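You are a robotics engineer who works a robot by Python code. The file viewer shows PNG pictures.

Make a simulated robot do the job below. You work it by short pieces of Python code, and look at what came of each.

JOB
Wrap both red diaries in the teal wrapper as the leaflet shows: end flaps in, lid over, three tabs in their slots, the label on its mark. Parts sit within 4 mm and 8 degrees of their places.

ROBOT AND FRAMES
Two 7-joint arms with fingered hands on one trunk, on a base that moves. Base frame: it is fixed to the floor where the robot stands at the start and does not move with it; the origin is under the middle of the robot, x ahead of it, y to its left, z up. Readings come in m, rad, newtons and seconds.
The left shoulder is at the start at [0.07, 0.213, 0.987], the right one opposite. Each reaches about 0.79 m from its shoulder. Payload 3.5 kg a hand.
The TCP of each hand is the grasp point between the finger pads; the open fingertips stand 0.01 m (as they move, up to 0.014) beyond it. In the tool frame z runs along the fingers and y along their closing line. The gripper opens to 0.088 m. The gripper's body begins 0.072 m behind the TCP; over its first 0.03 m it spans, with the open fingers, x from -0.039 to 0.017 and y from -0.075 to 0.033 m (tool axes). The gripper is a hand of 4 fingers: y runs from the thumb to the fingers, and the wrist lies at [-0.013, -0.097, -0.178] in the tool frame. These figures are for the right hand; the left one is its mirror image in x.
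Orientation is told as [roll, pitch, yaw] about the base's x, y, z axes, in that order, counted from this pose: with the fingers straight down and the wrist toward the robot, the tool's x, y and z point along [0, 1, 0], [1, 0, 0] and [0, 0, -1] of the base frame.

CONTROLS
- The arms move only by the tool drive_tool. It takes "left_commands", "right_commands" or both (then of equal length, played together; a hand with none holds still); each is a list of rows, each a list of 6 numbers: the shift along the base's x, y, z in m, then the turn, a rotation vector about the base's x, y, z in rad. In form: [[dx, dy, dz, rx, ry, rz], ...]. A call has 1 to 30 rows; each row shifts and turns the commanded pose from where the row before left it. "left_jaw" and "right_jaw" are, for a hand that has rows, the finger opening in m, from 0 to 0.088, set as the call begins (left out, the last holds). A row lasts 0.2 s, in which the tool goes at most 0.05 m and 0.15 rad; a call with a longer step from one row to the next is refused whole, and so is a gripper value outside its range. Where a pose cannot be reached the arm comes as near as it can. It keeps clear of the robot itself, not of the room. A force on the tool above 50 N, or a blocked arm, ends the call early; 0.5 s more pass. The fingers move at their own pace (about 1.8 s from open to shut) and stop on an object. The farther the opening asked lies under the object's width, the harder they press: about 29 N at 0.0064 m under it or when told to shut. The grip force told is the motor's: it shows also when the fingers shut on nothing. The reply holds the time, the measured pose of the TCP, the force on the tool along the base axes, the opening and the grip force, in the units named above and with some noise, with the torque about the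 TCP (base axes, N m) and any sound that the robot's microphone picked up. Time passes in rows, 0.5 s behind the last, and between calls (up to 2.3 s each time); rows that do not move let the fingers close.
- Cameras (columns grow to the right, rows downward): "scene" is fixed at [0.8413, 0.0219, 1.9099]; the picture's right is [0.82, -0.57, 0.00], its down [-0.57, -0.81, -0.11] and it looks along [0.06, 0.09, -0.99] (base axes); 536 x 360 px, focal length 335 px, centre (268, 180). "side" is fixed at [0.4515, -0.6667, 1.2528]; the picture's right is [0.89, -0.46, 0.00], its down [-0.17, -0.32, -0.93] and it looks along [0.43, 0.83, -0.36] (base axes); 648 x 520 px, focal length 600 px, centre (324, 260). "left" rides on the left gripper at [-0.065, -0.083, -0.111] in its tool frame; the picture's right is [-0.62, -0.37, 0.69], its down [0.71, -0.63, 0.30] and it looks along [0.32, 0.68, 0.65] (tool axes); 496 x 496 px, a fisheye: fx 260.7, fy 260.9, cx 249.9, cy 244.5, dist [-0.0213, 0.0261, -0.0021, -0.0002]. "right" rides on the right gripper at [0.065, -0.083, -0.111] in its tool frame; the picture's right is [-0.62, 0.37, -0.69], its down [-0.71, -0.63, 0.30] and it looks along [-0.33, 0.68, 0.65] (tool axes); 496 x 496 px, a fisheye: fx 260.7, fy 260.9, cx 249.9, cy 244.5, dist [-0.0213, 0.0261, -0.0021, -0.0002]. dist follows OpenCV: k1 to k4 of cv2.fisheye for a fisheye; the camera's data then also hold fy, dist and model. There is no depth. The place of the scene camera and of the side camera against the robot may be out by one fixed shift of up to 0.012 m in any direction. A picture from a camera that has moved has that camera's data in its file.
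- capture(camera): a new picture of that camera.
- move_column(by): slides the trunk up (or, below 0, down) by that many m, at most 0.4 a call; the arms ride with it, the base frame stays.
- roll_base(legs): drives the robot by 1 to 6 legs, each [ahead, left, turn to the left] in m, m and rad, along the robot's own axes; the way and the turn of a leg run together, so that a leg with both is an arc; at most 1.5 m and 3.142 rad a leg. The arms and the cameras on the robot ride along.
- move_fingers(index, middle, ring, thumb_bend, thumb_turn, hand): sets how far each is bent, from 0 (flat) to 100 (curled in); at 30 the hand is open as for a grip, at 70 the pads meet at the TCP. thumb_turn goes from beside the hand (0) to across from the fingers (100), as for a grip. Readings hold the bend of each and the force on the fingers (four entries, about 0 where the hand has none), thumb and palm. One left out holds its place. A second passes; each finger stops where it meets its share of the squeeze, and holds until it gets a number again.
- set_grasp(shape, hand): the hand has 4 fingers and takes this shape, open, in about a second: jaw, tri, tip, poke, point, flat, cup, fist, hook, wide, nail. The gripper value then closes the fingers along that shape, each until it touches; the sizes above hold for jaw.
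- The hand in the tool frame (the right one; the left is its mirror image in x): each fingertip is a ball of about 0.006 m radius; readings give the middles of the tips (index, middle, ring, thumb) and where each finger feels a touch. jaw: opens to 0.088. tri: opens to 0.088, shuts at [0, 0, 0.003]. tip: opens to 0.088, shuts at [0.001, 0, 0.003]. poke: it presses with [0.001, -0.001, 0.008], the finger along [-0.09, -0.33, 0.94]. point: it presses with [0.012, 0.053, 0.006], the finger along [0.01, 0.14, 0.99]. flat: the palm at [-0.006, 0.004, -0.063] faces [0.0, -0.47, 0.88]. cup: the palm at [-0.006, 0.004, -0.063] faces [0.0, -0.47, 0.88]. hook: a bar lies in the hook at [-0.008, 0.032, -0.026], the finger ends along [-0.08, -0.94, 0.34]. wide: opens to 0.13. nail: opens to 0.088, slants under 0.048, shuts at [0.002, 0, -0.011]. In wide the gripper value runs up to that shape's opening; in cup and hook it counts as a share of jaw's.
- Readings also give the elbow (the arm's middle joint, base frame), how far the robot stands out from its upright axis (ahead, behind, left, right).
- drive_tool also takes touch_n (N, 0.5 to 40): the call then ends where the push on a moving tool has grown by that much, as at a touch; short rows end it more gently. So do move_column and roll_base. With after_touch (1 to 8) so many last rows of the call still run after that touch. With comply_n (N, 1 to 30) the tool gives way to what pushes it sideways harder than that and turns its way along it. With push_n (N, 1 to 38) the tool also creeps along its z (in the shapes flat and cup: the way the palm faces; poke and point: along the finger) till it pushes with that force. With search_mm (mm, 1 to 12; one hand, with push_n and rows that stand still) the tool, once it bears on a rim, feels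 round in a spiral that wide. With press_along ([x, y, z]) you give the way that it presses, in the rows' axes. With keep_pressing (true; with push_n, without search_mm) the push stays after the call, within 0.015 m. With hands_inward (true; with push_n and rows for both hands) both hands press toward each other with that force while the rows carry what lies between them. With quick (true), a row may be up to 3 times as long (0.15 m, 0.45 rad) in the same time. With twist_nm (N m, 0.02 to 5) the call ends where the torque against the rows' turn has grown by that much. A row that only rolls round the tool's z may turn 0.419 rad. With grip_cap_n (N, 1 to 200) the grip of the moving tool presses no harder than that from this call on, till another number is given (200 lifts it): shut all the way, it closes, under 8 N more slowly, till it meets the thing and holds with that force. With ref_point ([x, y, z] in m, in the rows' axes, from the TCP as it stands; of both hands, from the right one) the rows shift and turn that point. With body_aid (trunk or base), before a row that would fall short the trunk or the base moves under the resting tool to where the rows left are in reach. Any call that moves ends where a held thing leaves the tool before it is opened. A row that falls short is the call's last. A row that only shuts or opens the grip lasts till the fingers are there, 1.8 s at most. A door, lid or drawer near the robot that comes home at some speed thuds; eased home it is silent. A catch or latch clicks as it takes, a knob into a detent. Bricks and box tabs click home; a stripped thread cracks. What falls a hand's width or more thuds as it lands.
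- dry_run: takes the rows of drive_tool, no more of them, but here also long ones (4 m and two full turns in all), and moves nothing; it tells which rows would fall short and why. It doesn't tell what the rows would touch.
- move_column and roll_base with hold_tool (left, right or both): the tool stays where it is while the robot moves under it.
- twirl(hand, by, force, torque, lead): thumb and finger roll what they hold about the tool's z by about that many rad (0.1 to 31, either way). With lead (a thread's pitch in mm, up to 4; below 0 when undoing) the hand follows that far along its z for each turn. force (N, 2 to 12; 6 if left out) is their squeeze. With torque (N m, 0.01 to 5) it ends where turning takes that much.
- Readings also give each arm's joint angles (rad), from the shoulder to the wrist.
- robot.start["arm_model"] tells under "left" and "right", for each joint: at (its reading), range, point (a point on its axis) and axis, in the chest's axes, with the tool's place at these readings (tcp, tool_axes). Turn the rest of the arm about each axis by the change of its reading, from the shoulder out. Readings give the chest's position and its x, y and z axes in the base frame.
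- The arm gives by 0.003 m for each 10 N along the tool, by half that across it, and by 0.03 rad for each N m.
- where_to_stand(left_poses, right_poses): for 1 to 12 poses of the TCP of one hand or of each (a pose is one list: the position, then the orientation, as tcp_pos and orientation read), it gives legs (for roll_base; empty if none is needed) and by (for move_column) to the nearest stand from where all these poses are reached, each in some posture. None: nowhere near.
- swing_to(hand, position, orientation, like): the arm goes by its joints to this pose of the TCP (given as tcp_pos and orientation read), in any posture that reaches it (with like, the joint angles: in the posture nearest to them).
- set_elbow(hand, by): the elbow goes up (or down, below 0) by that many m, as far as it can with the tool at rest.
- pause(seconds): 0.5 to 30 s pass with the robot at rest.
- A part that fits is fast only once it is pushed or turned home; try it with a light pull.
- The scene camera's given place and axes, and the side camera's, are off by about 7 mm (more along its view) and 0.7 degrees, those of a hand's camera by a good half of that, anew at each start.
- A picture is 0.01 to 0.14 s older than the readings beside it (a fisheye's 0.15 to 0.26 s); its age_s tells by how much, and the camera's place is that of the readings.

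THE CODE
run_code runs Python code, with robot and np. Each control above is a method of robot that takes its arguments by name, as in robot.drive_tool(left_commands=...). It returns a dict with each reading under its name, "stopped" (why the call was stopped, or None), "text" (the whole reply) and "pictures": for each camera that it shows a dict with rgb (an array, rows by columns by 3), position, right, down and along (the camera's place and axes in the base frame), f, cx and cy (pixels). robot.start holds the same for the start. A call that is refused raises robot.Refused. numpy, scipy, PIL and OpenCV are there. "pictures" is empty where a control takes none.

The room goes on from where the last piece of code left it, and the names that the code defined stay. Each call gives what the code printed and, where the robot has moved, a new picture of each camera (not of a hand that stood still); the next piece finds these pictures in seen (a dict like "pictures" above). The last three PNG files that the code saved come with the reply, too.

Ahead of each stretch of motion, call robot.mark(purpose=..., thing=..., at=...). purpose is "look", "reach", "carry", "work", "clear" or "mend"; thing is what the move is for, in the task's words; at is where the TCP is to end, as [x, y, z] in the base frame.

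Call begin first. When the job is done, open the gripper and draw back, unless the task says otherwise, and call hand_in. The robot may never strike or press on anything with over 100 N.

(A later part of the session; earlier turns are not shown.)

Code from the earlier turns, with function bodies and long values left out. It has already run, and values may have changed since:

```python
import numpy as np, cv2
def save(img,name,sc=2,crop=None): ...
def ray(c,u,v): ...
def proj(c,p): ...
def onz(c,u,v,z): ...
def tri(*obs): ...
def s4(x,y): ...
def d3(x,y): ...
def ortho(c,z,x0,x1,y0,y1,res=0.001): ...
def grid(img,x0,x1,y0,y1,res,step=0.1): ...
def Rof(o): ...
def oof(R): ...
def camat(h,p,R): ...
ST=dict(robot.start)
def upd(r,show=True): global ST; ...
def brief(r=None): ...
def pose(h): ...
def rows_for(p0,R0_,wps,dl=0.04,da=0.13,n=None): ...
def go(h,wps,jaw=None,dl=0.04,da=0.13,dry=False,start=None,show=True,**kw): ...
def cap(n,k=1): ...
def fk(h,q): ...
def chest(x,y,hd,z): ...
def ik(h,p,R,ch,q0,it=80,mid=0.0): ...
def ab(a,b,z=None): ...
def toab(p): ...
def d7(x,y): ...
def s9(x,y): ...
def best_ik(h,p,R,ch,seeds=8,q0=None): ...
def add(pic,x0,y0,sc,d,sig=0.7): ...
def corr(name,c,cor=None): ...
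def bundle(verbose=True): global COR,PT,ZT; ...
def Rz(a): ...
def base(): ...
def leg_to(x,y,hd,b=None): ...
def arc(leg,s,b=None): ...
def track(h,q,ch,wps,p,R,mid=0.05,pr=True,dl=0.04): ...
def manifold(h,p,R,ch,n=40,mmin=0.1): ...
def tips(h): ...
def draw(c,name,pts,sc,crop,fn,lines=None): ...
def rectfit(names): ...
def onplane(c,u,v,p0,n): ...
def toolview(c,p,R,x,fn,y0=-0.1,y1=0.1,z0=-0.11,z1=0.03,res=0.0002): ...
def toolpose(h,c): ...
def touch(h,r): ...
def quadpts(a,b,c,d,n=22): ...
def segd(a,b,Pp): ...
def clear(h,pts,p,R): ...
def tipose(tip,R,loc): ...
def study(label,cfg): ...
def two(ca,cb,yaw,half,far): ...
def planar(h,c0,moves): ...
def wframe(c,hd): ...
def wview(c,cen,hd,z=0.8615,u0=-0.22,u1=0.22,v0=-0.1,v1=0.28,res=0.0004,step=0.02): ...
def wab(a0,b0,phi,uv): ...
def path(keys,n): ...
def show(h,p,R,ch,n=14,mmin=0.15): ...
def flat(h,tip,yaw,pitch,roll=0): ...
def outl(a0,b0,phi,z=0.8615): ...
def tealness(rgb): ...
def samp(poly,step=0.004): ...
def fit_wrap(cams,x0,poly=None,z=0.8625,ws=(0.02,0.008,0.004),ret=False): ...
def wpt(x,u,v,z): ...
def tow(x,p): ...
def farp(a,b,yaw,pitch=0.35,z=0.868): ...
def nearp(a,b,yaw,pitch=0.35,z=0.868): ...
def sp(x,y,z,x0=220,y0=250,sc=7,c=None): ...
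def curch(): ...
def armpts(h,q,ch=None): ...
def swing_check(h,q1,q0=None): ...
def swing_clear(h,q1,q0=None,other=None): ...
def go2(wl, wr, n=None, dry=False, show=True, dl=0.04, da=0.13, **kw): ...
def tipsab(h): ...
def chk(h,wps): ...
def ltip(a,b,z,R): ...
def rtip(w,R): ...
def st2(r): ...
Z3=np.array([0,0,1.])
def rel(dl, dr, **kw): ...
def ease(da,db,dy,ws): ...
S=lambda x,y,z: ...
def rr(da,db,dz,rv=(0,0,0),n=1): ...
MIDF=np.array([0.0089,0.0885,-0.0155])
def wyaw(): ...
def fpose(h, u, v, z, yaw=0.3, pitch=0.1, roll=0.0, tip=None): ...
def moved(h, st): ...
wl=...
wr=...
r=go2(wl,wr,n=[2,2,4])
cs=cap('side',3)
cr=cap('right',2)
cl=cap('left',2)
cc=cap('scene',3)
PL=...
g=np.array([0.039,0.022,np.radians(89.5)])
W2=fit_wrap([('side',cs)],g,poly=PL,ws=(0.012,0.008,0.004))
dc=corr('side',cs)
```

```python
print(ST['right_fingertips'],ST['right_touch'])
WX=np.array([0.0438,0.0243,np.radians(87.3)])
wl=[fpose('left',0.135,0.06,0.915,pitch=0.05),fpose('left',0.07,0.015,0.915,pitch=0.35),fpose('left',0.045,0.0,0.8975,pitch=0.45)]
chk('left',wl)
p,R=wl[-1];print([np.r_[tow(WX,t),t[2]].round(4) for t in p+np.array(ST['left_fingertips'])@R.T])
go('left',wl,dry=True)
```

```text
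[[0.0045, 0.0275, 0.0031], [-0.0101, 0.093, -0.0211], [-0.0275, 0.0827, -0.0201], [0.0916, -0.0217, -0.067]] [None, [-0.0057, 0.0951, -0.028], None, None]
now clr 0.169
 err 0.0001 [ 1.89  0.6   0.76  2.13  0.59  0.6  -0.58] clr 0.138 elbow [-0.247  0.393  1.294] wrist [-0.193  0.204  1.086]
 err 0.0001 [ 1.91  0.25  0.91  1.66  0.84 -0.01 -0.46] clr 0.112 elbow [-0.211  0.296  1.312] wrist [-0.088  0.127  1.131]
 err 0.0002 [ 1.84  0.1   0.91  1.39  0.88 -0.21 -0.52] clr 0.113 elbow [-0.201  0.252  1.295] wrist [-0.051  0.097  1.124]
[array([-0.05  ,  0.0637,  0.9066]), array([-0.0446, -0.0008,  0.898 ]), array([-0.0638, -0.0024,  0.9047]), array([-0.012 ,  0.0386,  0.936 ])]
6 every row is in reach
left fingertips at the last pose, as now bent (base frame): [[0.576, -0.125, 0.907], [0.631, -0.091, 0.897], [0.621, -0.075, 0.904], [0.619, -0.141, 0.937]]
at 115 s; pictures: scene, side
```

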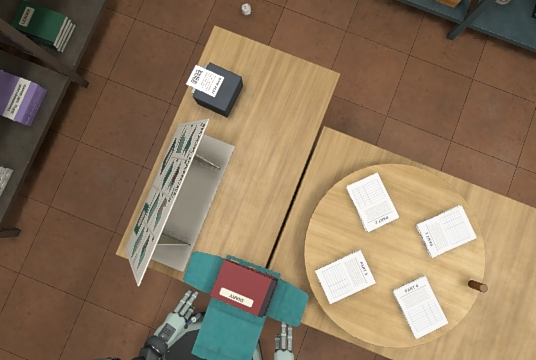

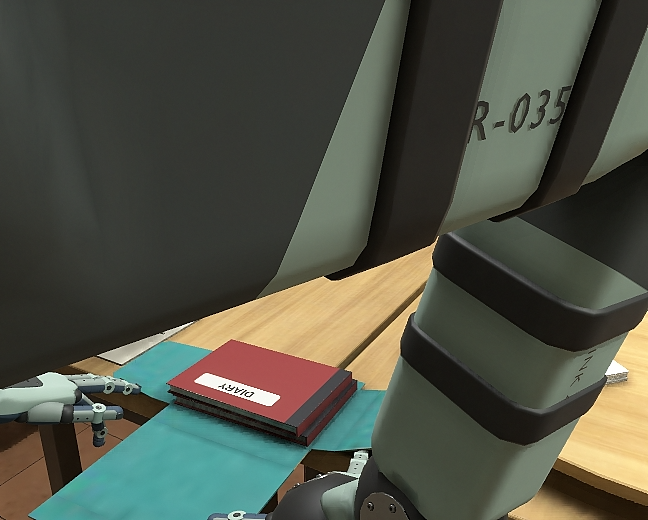

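```python
robot.mark(purpose='reach',thing='both red diaries',at=[float(x) for x in wl[-1][0]])
r=go('left',[wl[0]+(2,),wl[1]+(3,),wl[2]+(2,)])
robot.mark(purpose='work',thing='both red diaries',at=[float(x) for x in wl[-1][0]-0.004*Z3])
r=upd(robot.drive_tool(left_commands=[[0,0,0,0,0,0]]*4,push_n=8,press_along=[0,0,-1],keep_pressing=True))
st2(r);print(ST['right_fingertips'])
cs=cap('side',3);cr=cap('right',2);cl=cap('left',2);cc=cap('scene',3)
save(np.hstack([cl['rgb'],cr['rgb']]),'/tmp/h.png',1.6)
save(cs['rgb'],'/tmp/s.png',3,(20,300,460,520))
```

```text
t 117.3 stopped: None
  L [ 0.5521 -0.1272  0.9208] [-0.003  0.452  0.332] F [0.3, -0.4, 0.0] w 0.0403 g 0.0 ff [0.1, 0.0, 0.1, 0.0, 0.0, 0.0]
  R [ 0.6337 -0.3391  0.8356] [ 0.004 -0.196  0.931] F [-0.4, -1.3, -1.5] w 0.1063 g 0.6 ff [0.1, 1.3, 0.0, 0.0, 0.0, 0.1]
   ["left joints allow a turn about the tool's z of: [1.571, -0.873]"]
t 118.7 stopped: None
  L [ 0.5536 -0.1279  0.9123] [-0.002  0.436  0.332] F [-2.1, -0.7, 6.3] w 0.0403 g 2.5 ff [0.0, 6.0, 0.0, 0.1, 0.1, 0.1]
  R [ 0.6333 -0.3395  0.8358] [ 0.003 -0.198  0.929] F [0.3, -0.5, -0.2] w 0.1063 g 0.1 ff [0.0, 0.8, 0.0, 0.0, 0.1, 0.0]
   ["left joints allow a turn about the tool's z of: [1.571, -0.873]"]
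left [[-0.0201, 0.0709, 0.8972], [0.0459, 0.0687, 0.8896], [0.0452, 0.0881, 0.8961], [0.0065, 0.0344, 0.9272]]
  touch [None, [0.0451, 0.0696, 0.8859], None, None] F ab [-2.1  0.6  6.3] bend [50.0, 0.0, 0.0, 33.0, 5.0]
right [[-0.0676, -0.1251, 0.8382], [-0.0052, -0.1221, 0.8752], [-0.0101, -0.1384, 0.8717], [-0.1556, -0.0646, 0.8975]]
  touch [None, [-0.0099, -0.1209, 0.8825], None, None] F ab [-0.  -0.6 -0.2] bend [50.0, 0.0, 0.0, 34.0, 2.0]
[[0.0045, 0.0275, 0.0031], [-0.0138, 0.0933, -0.0215], [-0.0275, 0.0827, -0.0201], [0.0916, -0.0217, -0.067]]
at 119 s; pictures: scene, left, side, h.png, s.png
```

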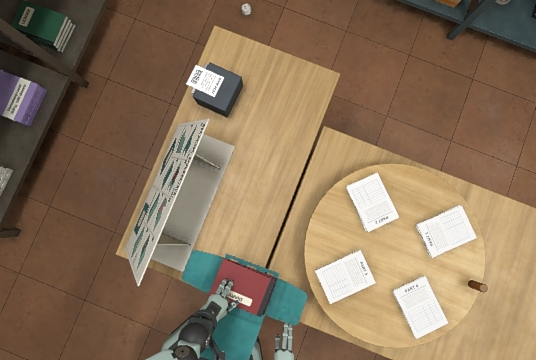

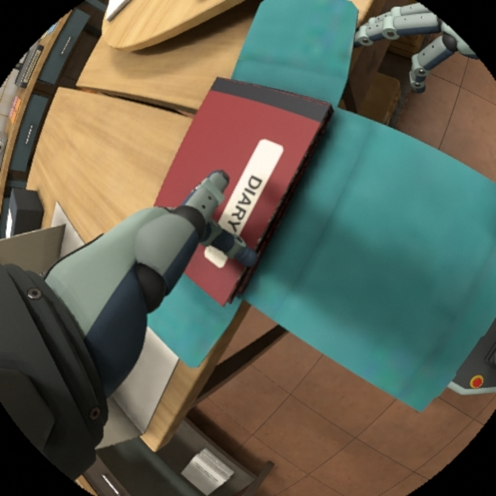

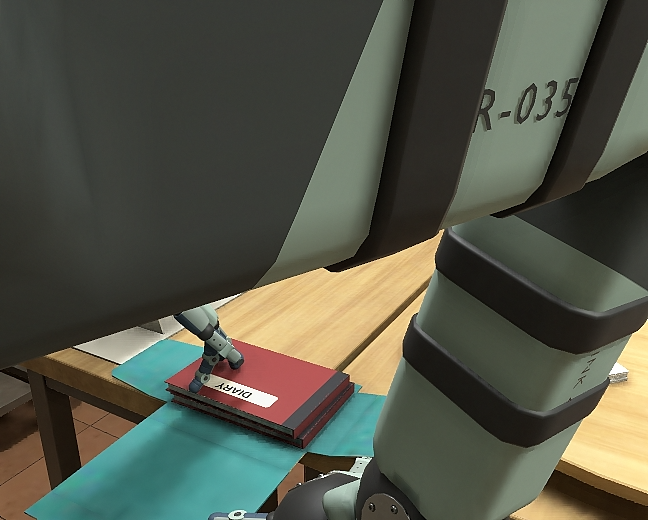

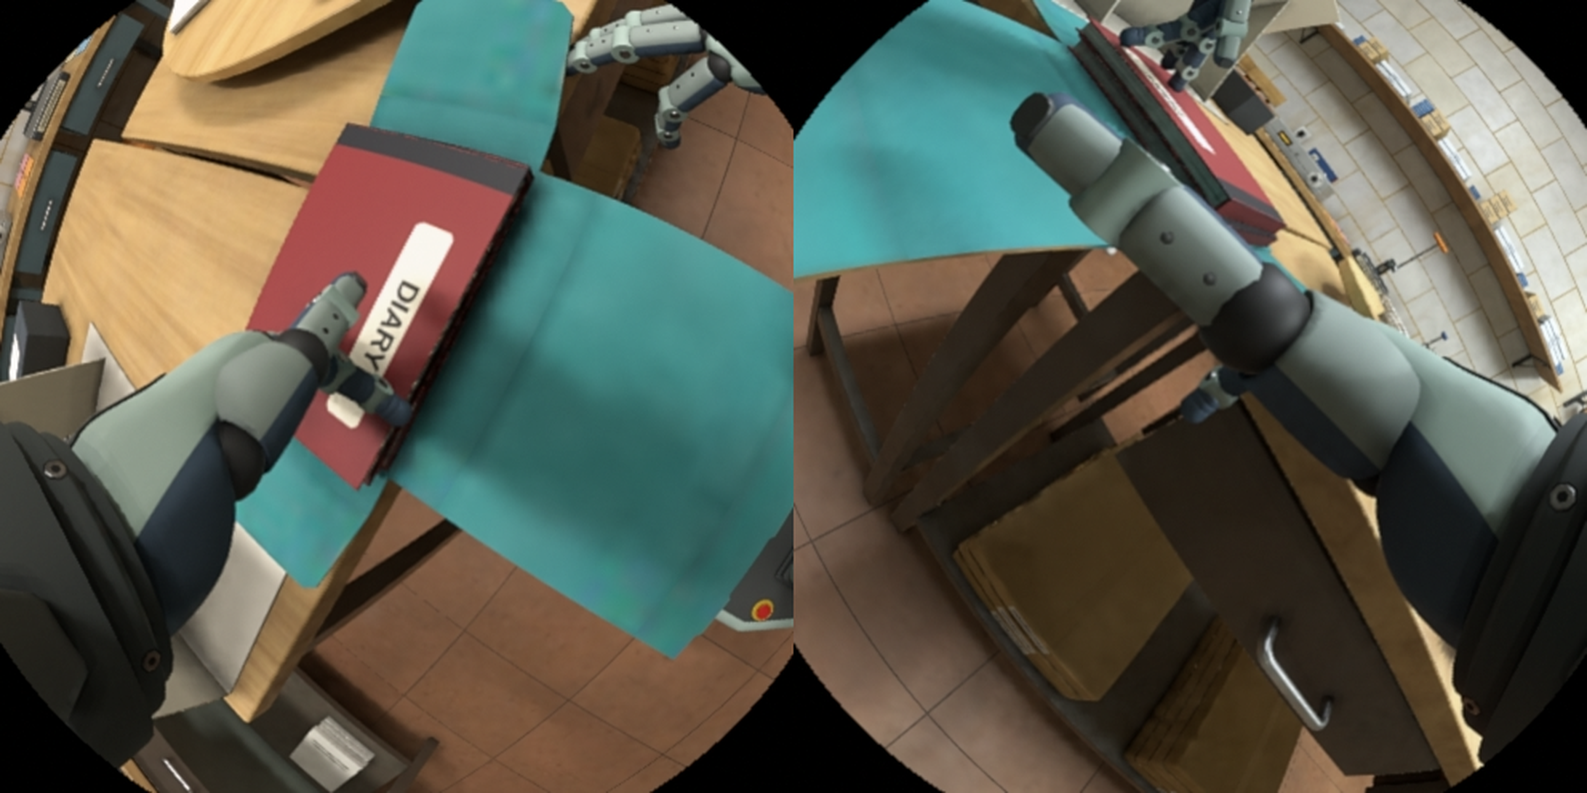

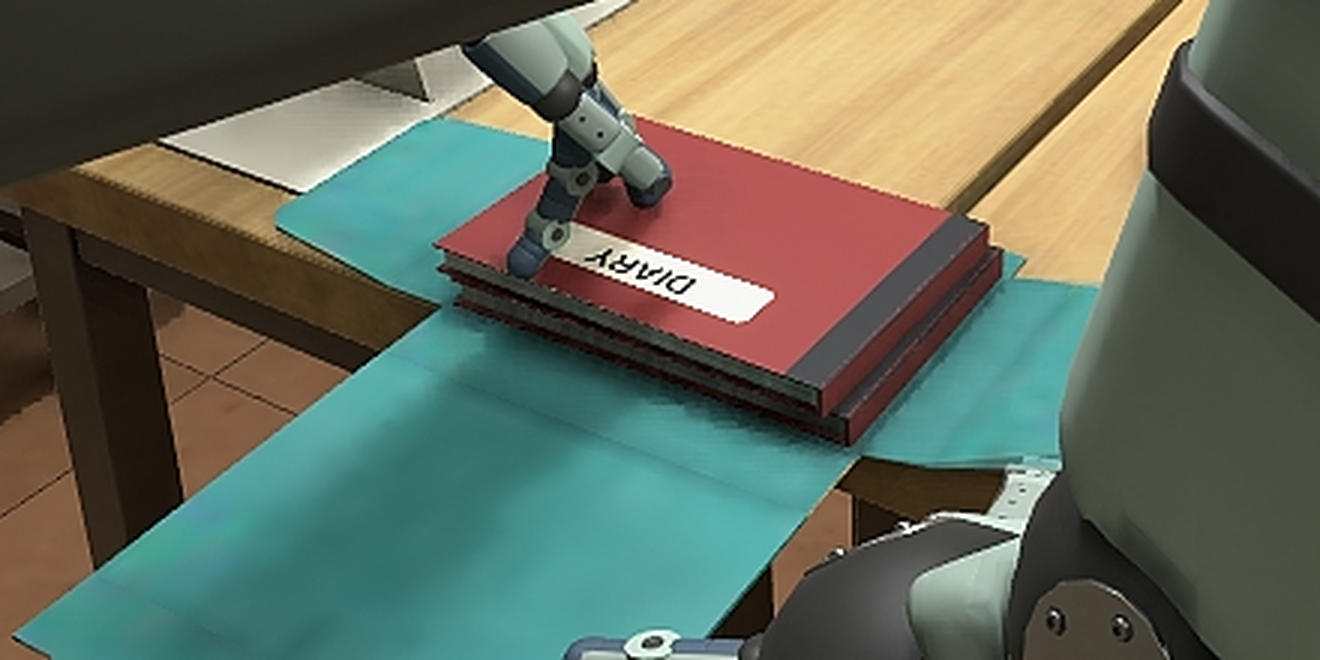

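```python
W2=fit_wrap([('side',cs)],WX,poly=PL,ws=(0.008,0.004));WX=W2
pr,Rr=pose('right');t=pr+Rr@(MIDF*[-1,1,1]);print(tow(WX,t),t[2])
u0,v0=tow(WX,t)
RF=[(u0,v0-0.002,0.874,0.3,-0.2),(0.137,0.036,0.877,0.3,-0.2),(0.130,0.032,0.887,0.32,-0.15),(0.118,0.03,0.900,0.35,-0.07),(0.102,0.03,0.911,0.4,0.0),(0.084,0.028,0.918,0.45,0.08),(0.066,0.026,0.914,0.5,0.15),(0.055,0.025,0.905,0.5,0.2),(0.052,0.025,0.898,0.5,0.2)]
wr=[fpose('right',*x)+(n,) for x,n in zip(RF,[1,2,1,2,2,2,2,1,1])]
go('right',wr,dry=True)
robot.mark(purpose='work',thing='right end wall',at=[float(x) for x in wr[4][0]])
r=go('right',wr[:5])
st2(r)
cs=cap('side',3);cr=cap('right',2);cl=cap('left',2)
save(np.hstack([cl['rgb'],cr['rgb']]),'/tmp/h.png',1.6)
save(cs['rgb'],'/tmp/s.png',3,(20,260,460,520))
```

```text
wrapper a,b [0.0452 0.0274] phi 87.9 n 91 grow 0.0008 rms 0.0009
[0.144  0.0607] 0.8683796425797766
14 every row is in reach
right fingertips at the last pose, as now bent (base frame): [[0.627, -0.232, 0.892], [0.669, -0.187, 0.895], [0.681, -0.194, 0.904], [0.534, -0.227, 0.97]]
t 121.1 stopped: None
  L [ 0.5554 -0.1274  0.9078] [-0.003  0.426  0.333] F [0.3, -0.7, 7.2] w 0.0403 g 3.8 ff [0.0, 7.2, 0.0, 0.0, 0.1, 0.0]
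  R [ 0.6372 -0.2973  0.8957] [ 0.004 -0.001  1.024] F [-0.2, -2.4, -0.6] w 0.1063 g 0.4 ff [0.0, 1.3, 0.0, 0.1, 0.0, 0.0]
   ["right joints allow a turn about the tool's z of: [1.571, -3.491]"]
left [[-0.0182, 0.0703, 0.893], [0.0521, 0.0673, 0.8888], [0.0471, 0.0876, 0.8924], [0.0082, 0.0339, 0.9233]]
  touch [None, [0.0518, 0.067, 0.8854], None, None] F ab [-0.1 -0.7  7.2] bend [50.0, 0.0, 0.0, 33.0, 5.0]
right [[-0.0427, -0.0898, 0.8926], [0.015, -0.0873, 0.9047], [0.021, -0.0951, 0.9158], [-0.1244, -0.0325, 0.963]]
  touch [None, [0.0147, -0.0818, 0.9058], None, None] F ab [-1.5 -1.9 -0.6] bend [50.0, 7.0, 0.0, 34.0, 2.0]
at 122 s; pictures: scene, right, left, side, h.png, s.png
```

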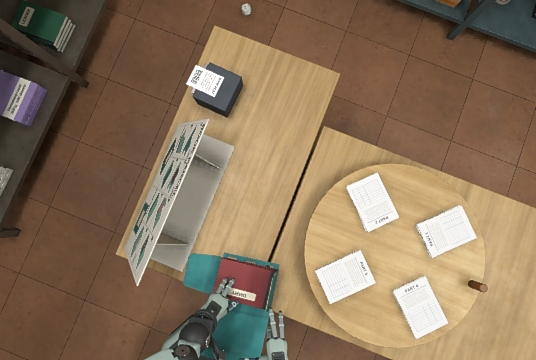

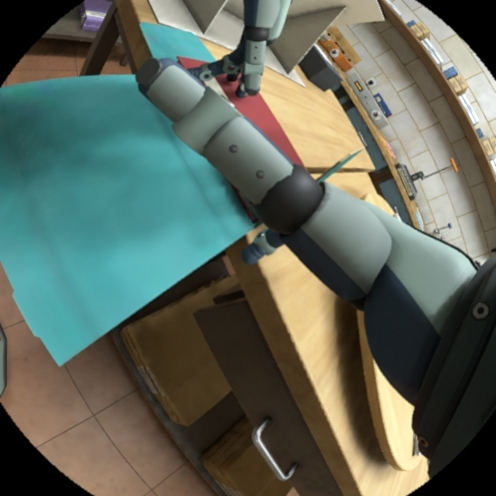

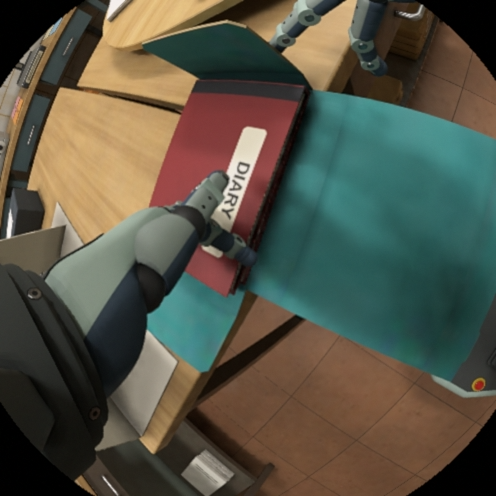

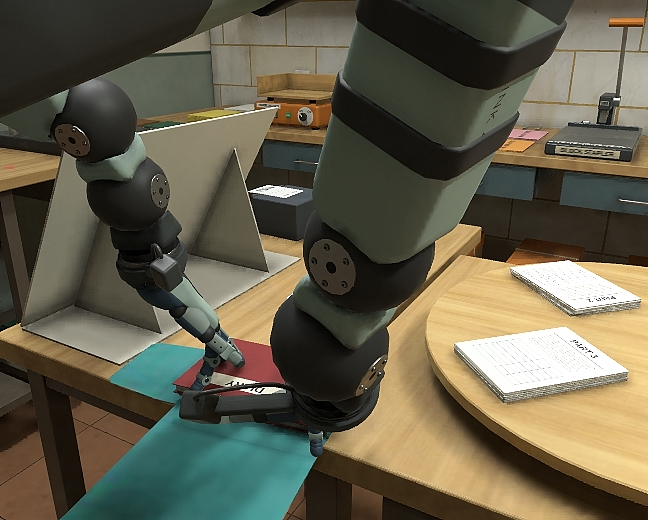

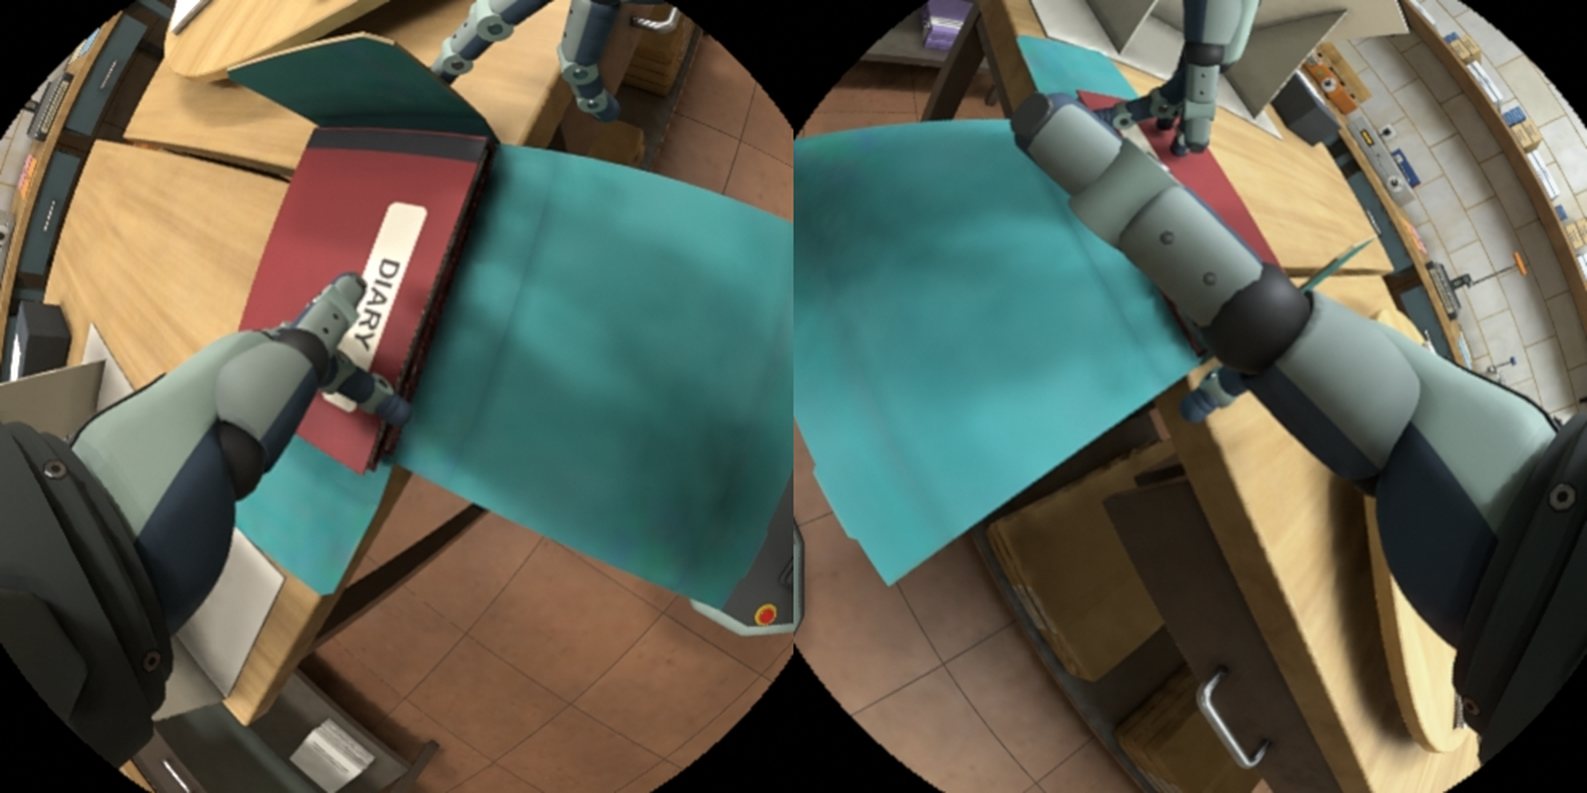

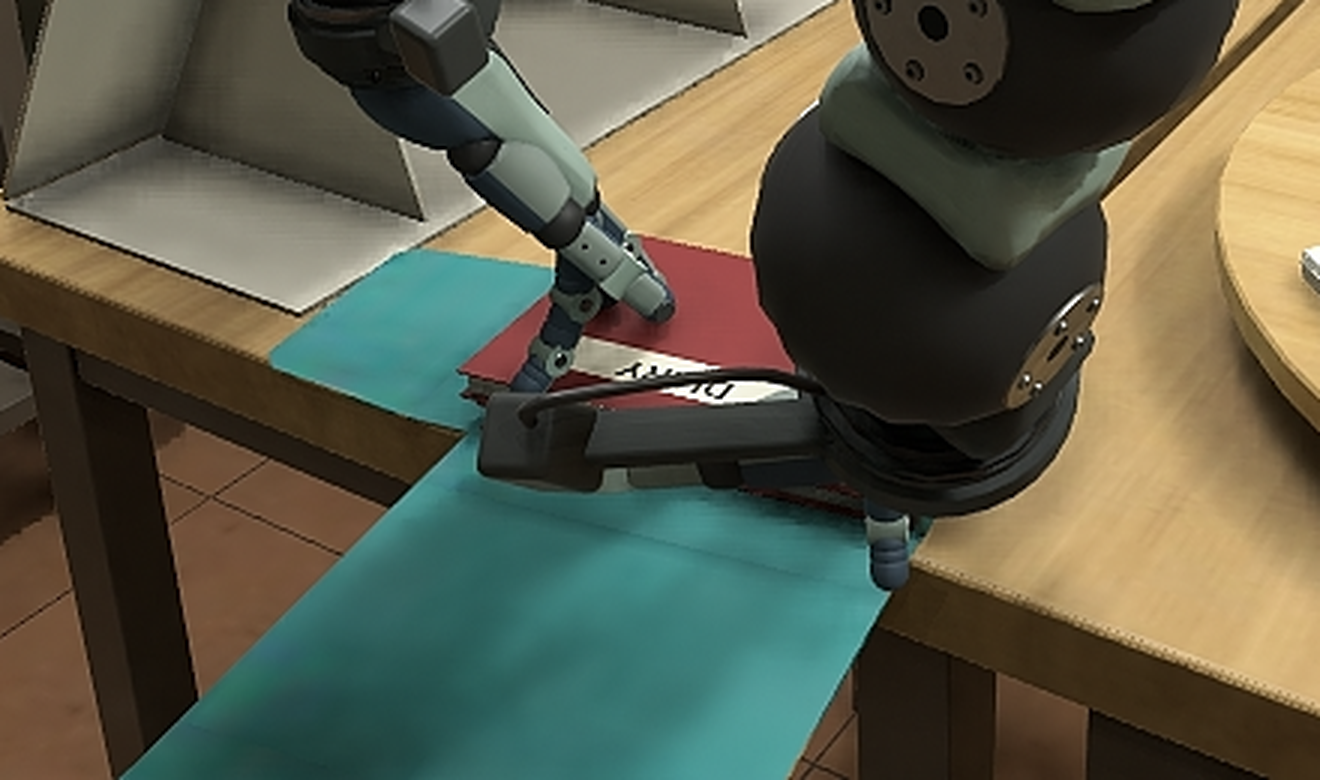

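```python
cc=cap('scene',3)
g=np.array([0.052,0.024,np.radians(82)])
W2=fit_wrap([('side',cs)],g,poly=PL,ws=(0.014,0.008,0.004))
W3=fit_wrap([('scene',cc)],W2,poly=PL,ws=(0.008,0.004))
W4=fit_wrap([('left',cl)],W2,poly=PL,ws=(0.008,0.004))
for h in('left','right'): print([np.r_[tow(W2,t),t[2]].round(4) for t in tips(h)])
p,R=pose('right');w=p+R@np.array(ST['right_touch'][1]);print(tow(W2,w),w[2])
draw(cl,'left',None,4,(110,0,430,330),'/tmp/l.png',lines=[outl(*W4,0.8625)])
save(cc['rgb'],'/tmp/c.png',7,(160,235,320,360))
```

```text
wrapper a,b [0.0576 0.025 ] phi 80.5 n 97 grow 0.0006 rms 0.0007
wrapper a,b [0.0559 0.0252] phi 80.4 n 16 grow -0.0003 rms 0.0001
wrapper a,b [0.0527 0.0271] phi 80.6 n 109 grow -0.0012 rms 0.0005
[array([-0.0572,  0.0673,  0.893 ]), array([-0.0427, -0.0015,  0.8888]), array([-0.0635,  0.    ,  0.8924]), array([-0.0169,  0.0472,  0.9233])]
[array([0.0967, 0.1177, 0.8926]), array([0.1037, 0.0604, 0.9047]), array([0.1125, 0.0559, 0.9158]), array([0.0267, 0.1889, 0.963 ])]
[0.0983 0.0598] 0.9058315142984817
at 122 s; pictures: l.png, c.png
```

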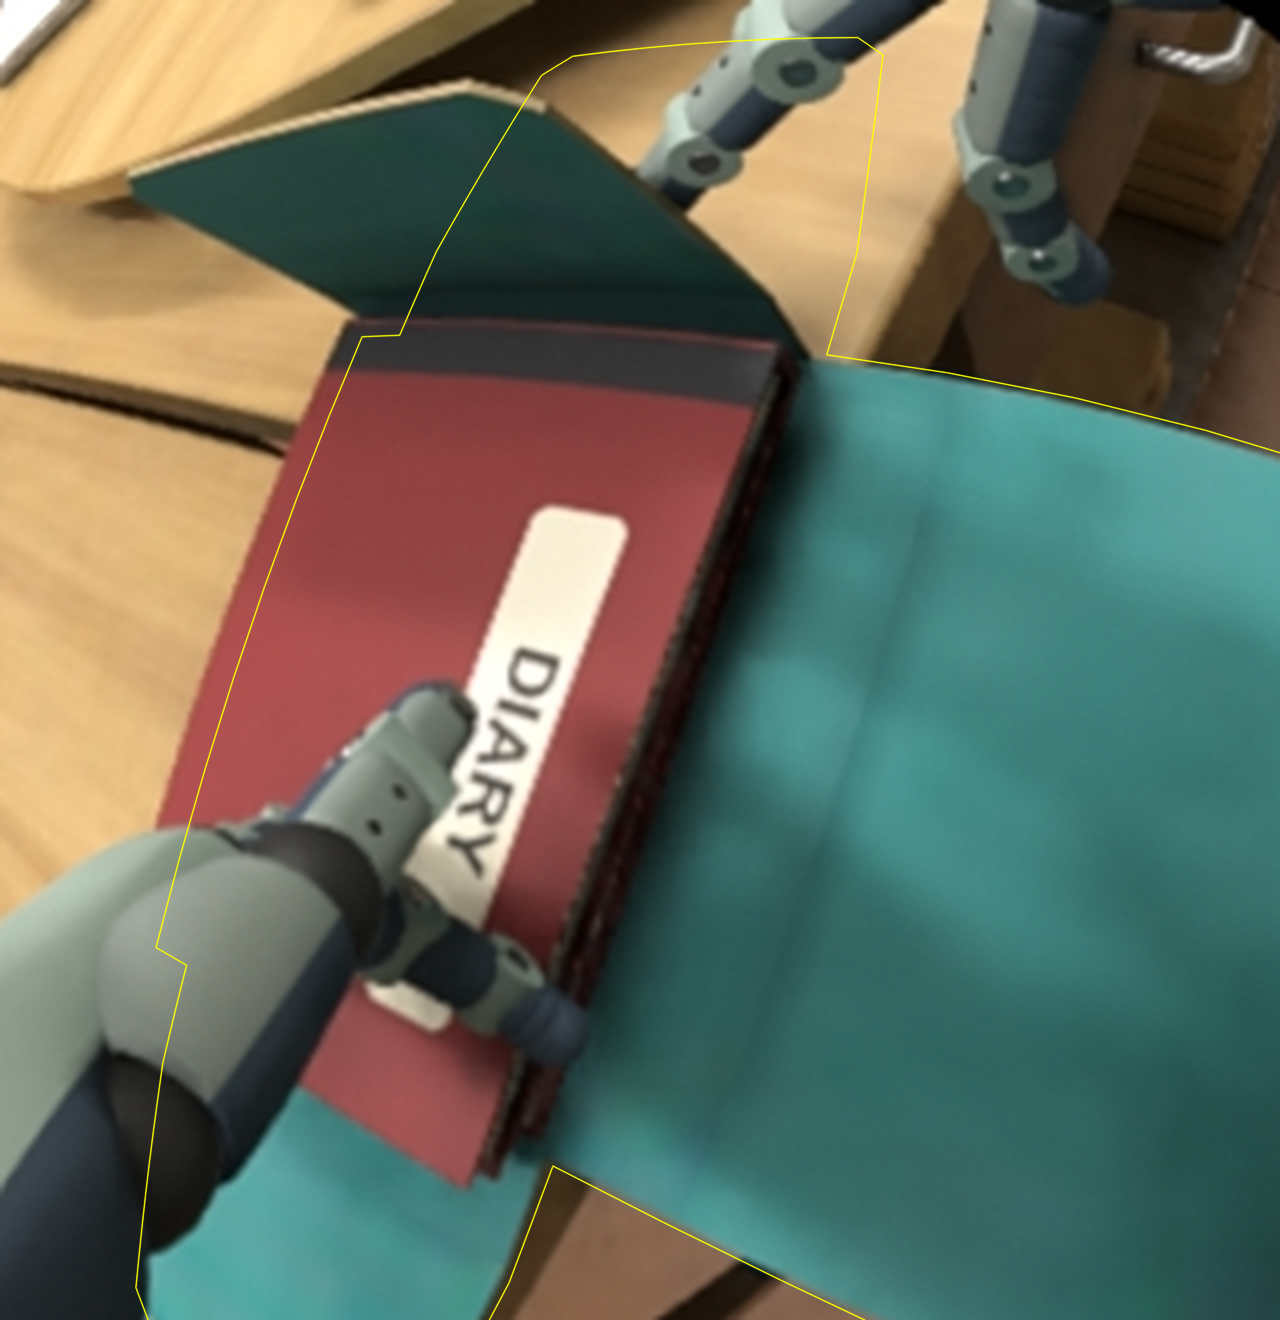

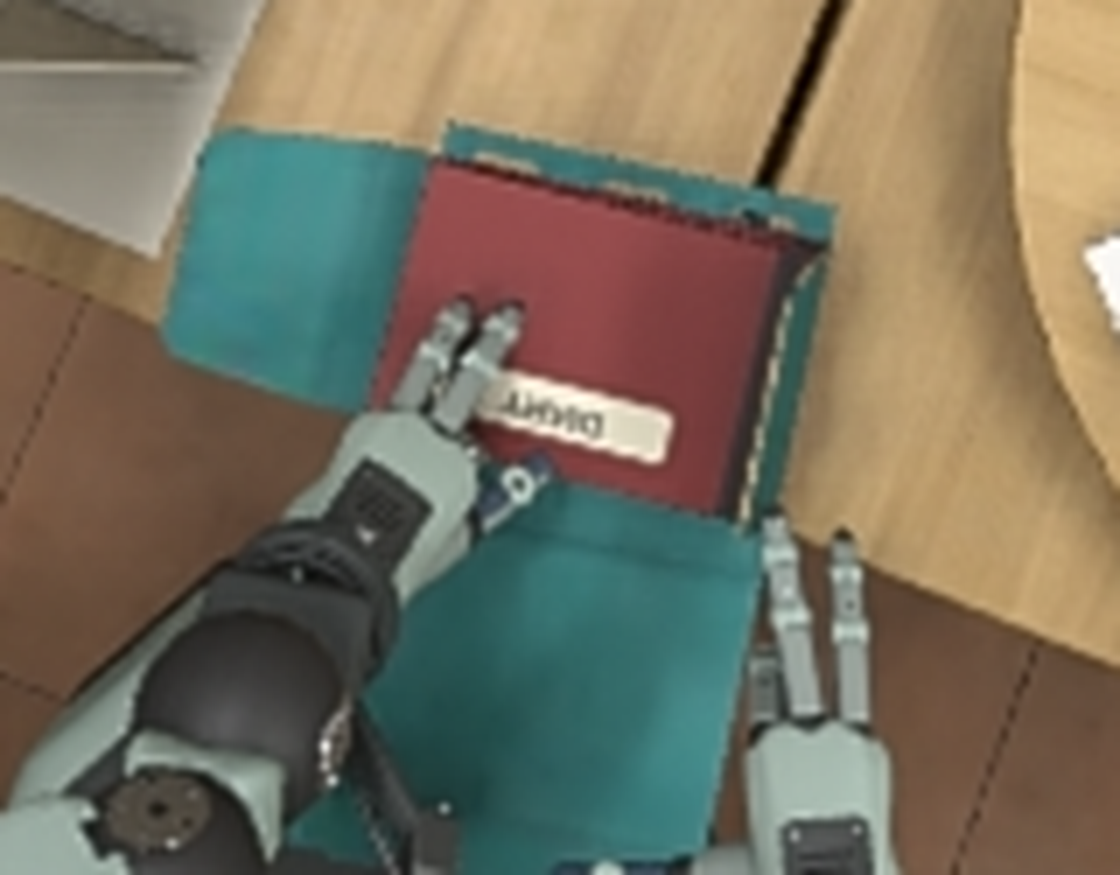

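```python
WX=np.array([0.057,0.025,np.radians(80.5)])
wr=[fpose('right',0.122,0.062,0.906,0.35,0.03)+(2,),fpose('right',0.142,0.058,0.908,0.5,0.1)+(2,)]
robot.mark(purpose='reach',thing='right end flap',at=[float(x) for x in wr[-1][0]])
r=go('right',wr)
st2(r)
cs=cap('side',3);cr=cap('right',2);cl=cap('left',2);cc=cap('scene',2)
save(np.hstack([cl['rgb'],cr['rgb']]),'/tmp/h.png',1.6)
save(cc['rgb'],'/tmp/c.png',7,(160,235,320,360))
```

```text
t 123.0 stopped: None
  L [ 0.5559 -0.1276  0.9076] [-0.001  0.422  0.334] F [-0.8, 0.3, 7.3] w 0.0403 g 3.8 ff [0.0, 7.5, 0.1, 0.1, 0.1, 0.1]
  R [ 0.6848 -0.3464  0.9015] [-0.007  0.095  1.243] F [0.0, 0.4, 0.3] w 0.1063 g 0.0 ff [0.1, 0.1, 0.0, 0.1, 0.1, 0.0]
   ["right joints allow a turn about the tool's z of: [4.712, -3.316]"]
left [[-0.0178, 0.0699, 0.8929], [0.0538, 0.0679, 0.8899], [0.0475, 0.0872, 0.8926], [0.0084, 0.0335, 0.9233]]
  touch [None, [0.0529, 0.0678, 0.8847], None, None] F ab [-0.5  0.7  7.3] bend [50.0, 0.0, 0.0, 33.0, 6.0]
right [[-0.0341, -0.1526, 0.8958], [0.0243, -0.1231, 0.91], [0.0305, -0.1426, 0.9139], [-0.1214, -0.1096, 0.9696]]
  touch [] F ab [0.2 0.3 0.3] bend [50.0, 0.0, 0.0, 34.0, 2.0]
at 123 s; pictures: scene, right, side, h.png, c.png
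```

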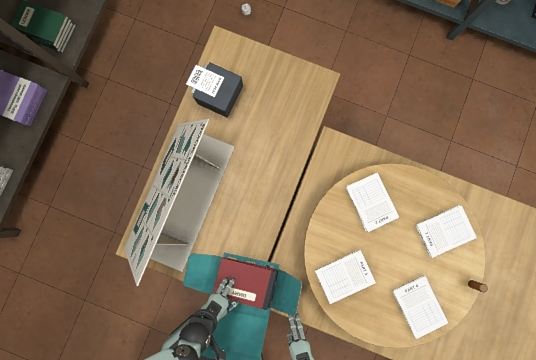

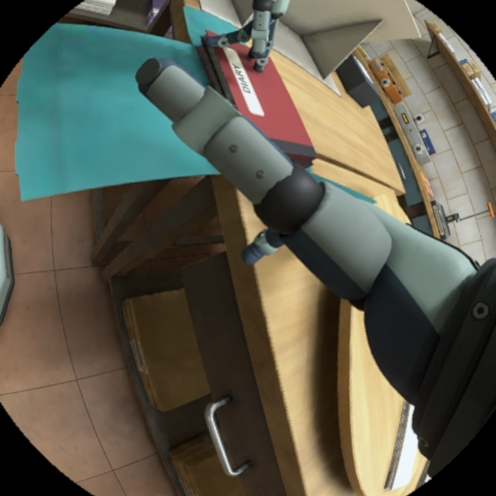

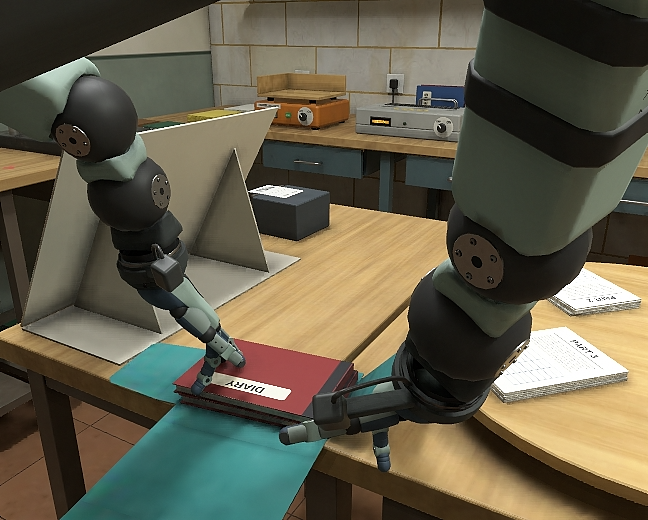

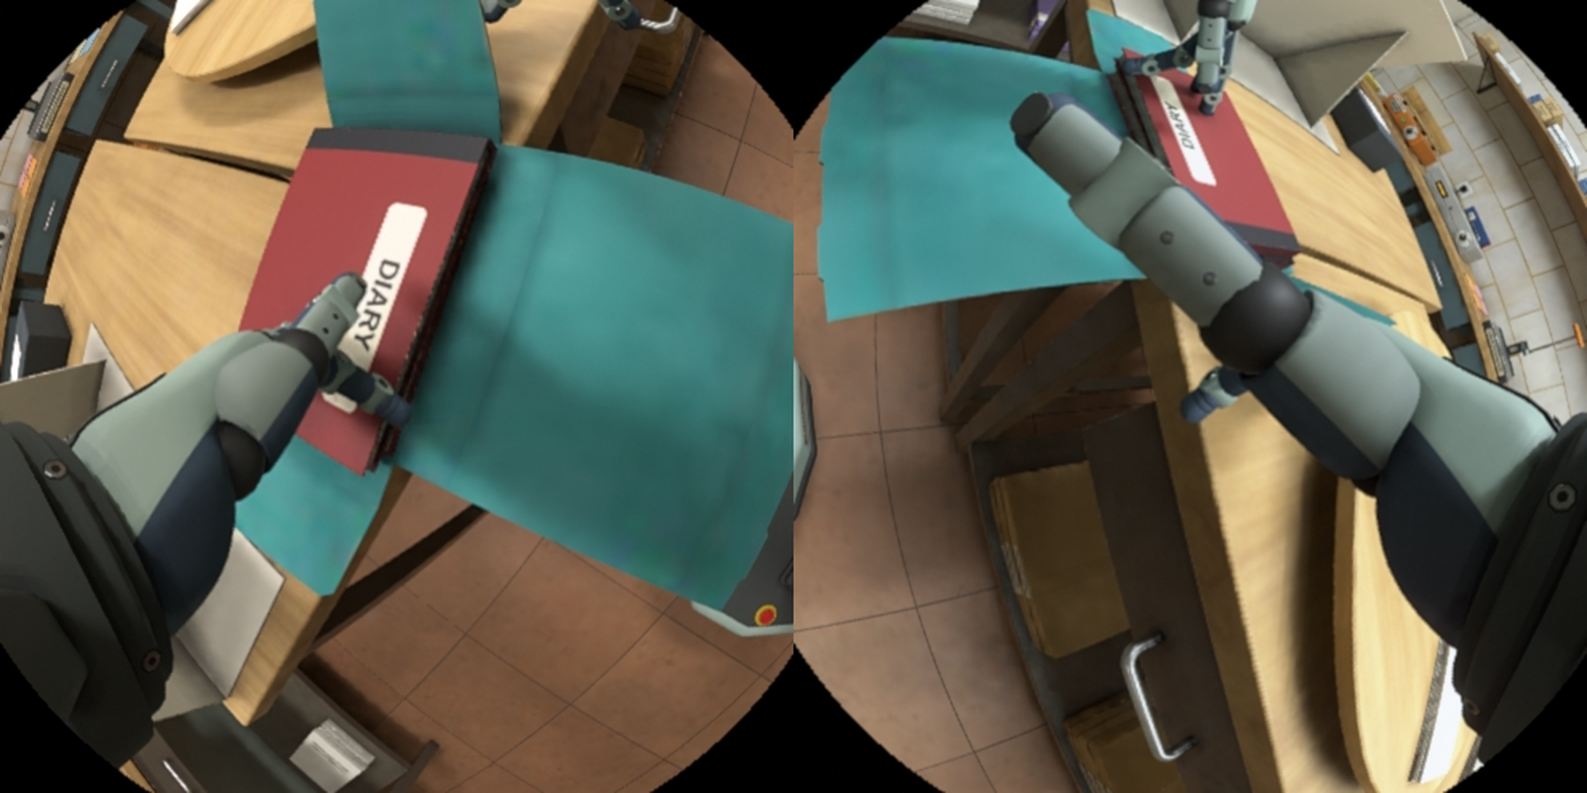

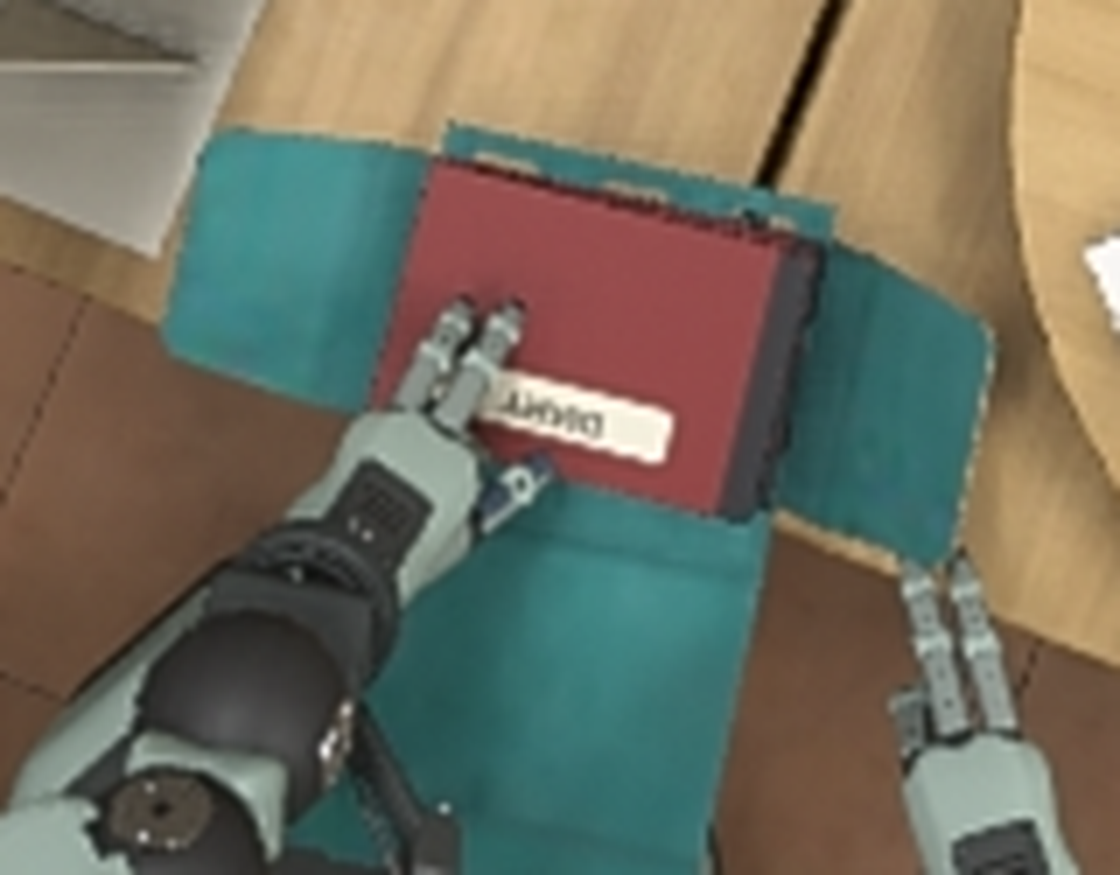

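```python
def onv(c,x,y,v):
    n=wpt(WX,0,1,0)-wpt(WX,0,0,0);p=onplane(c,x,y,wpt(WX,0,v,0),n);return np.r_[tow(WX,p)[0],p[2]]
def fl2(t1,t2,l,off=0.0):
    t1,t2=np.radians([t1,t2]);t=t1+t2
    return np.array([0.0885+0.028*np.cos(t1)+l*np.cos(t)+off*np.sin(t),0.862+0.028*np.sin(t1)+l*np.sin(t)-off*np.cos(t)])
def flapl(s,t1,t2):
    a=fl2(t1,0,0);b=fl2(t1,t2,0.067);c=fl2(t1,t2,0.074)
    P=[(0.088,0.862,0.0595),(*a,0.059),(*b,0.05),(*c,0.042),(*c,-0.042),(*b,-0.05),(*a,-0.058),(0.088,0.862,-0.058)]
    return [np.array([wpt(WX,s*u,v,z) for u,z,v in P]),np.array([wpt(WX,s*a[0],v,a[1]) for v in(-0.058,0.059)])]
draw(cc,'scene',None,7,(160,235,320,360),'/tmp/c.png',lines=flapl(1,42,6))
draw(cl,'left',None,4,(110,0,430,200),'/tmp/l.png',lines=flapl(1,42,6))
robot.mark(purpose='reach',thing='right end flap',at=[float(x) for x in fpose('right',0.16,0.01,0.905,1.0,-0.05)[0]])
r=upd(robot.set_grasp(shape='flat',hand='right'));print(ST['right_fingertips'])
```

```text
t 123.9 stopped: None
  L [ 0.5559 -0.1276  0.9077] [-0.001  0.422  0.334] F [-1.0, 0.1, 7.8] w 0.0403 g 3.6 ff [0.0, 7.6, 0.1, 0.0, 0.0, 0.1]
  R [ 0.6846 -0.3465  0.9017] [-0.006  0.096  1.245] F [-1.2, -0.5, 0.1] w 0.0806 g 0.1 ff [0.1, 0.0, 0.1, 0.0, 0.0, 0.1]
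[[0.0096, 0.0766, -0.016], [-0.0088, 0.088, -0.0149], [-0.0275, 0.0827, -0.0201], [0.0375, 0.0461, -0.0398]]
at 124 s; pictures: scene, right, side, c.png, l.png
```

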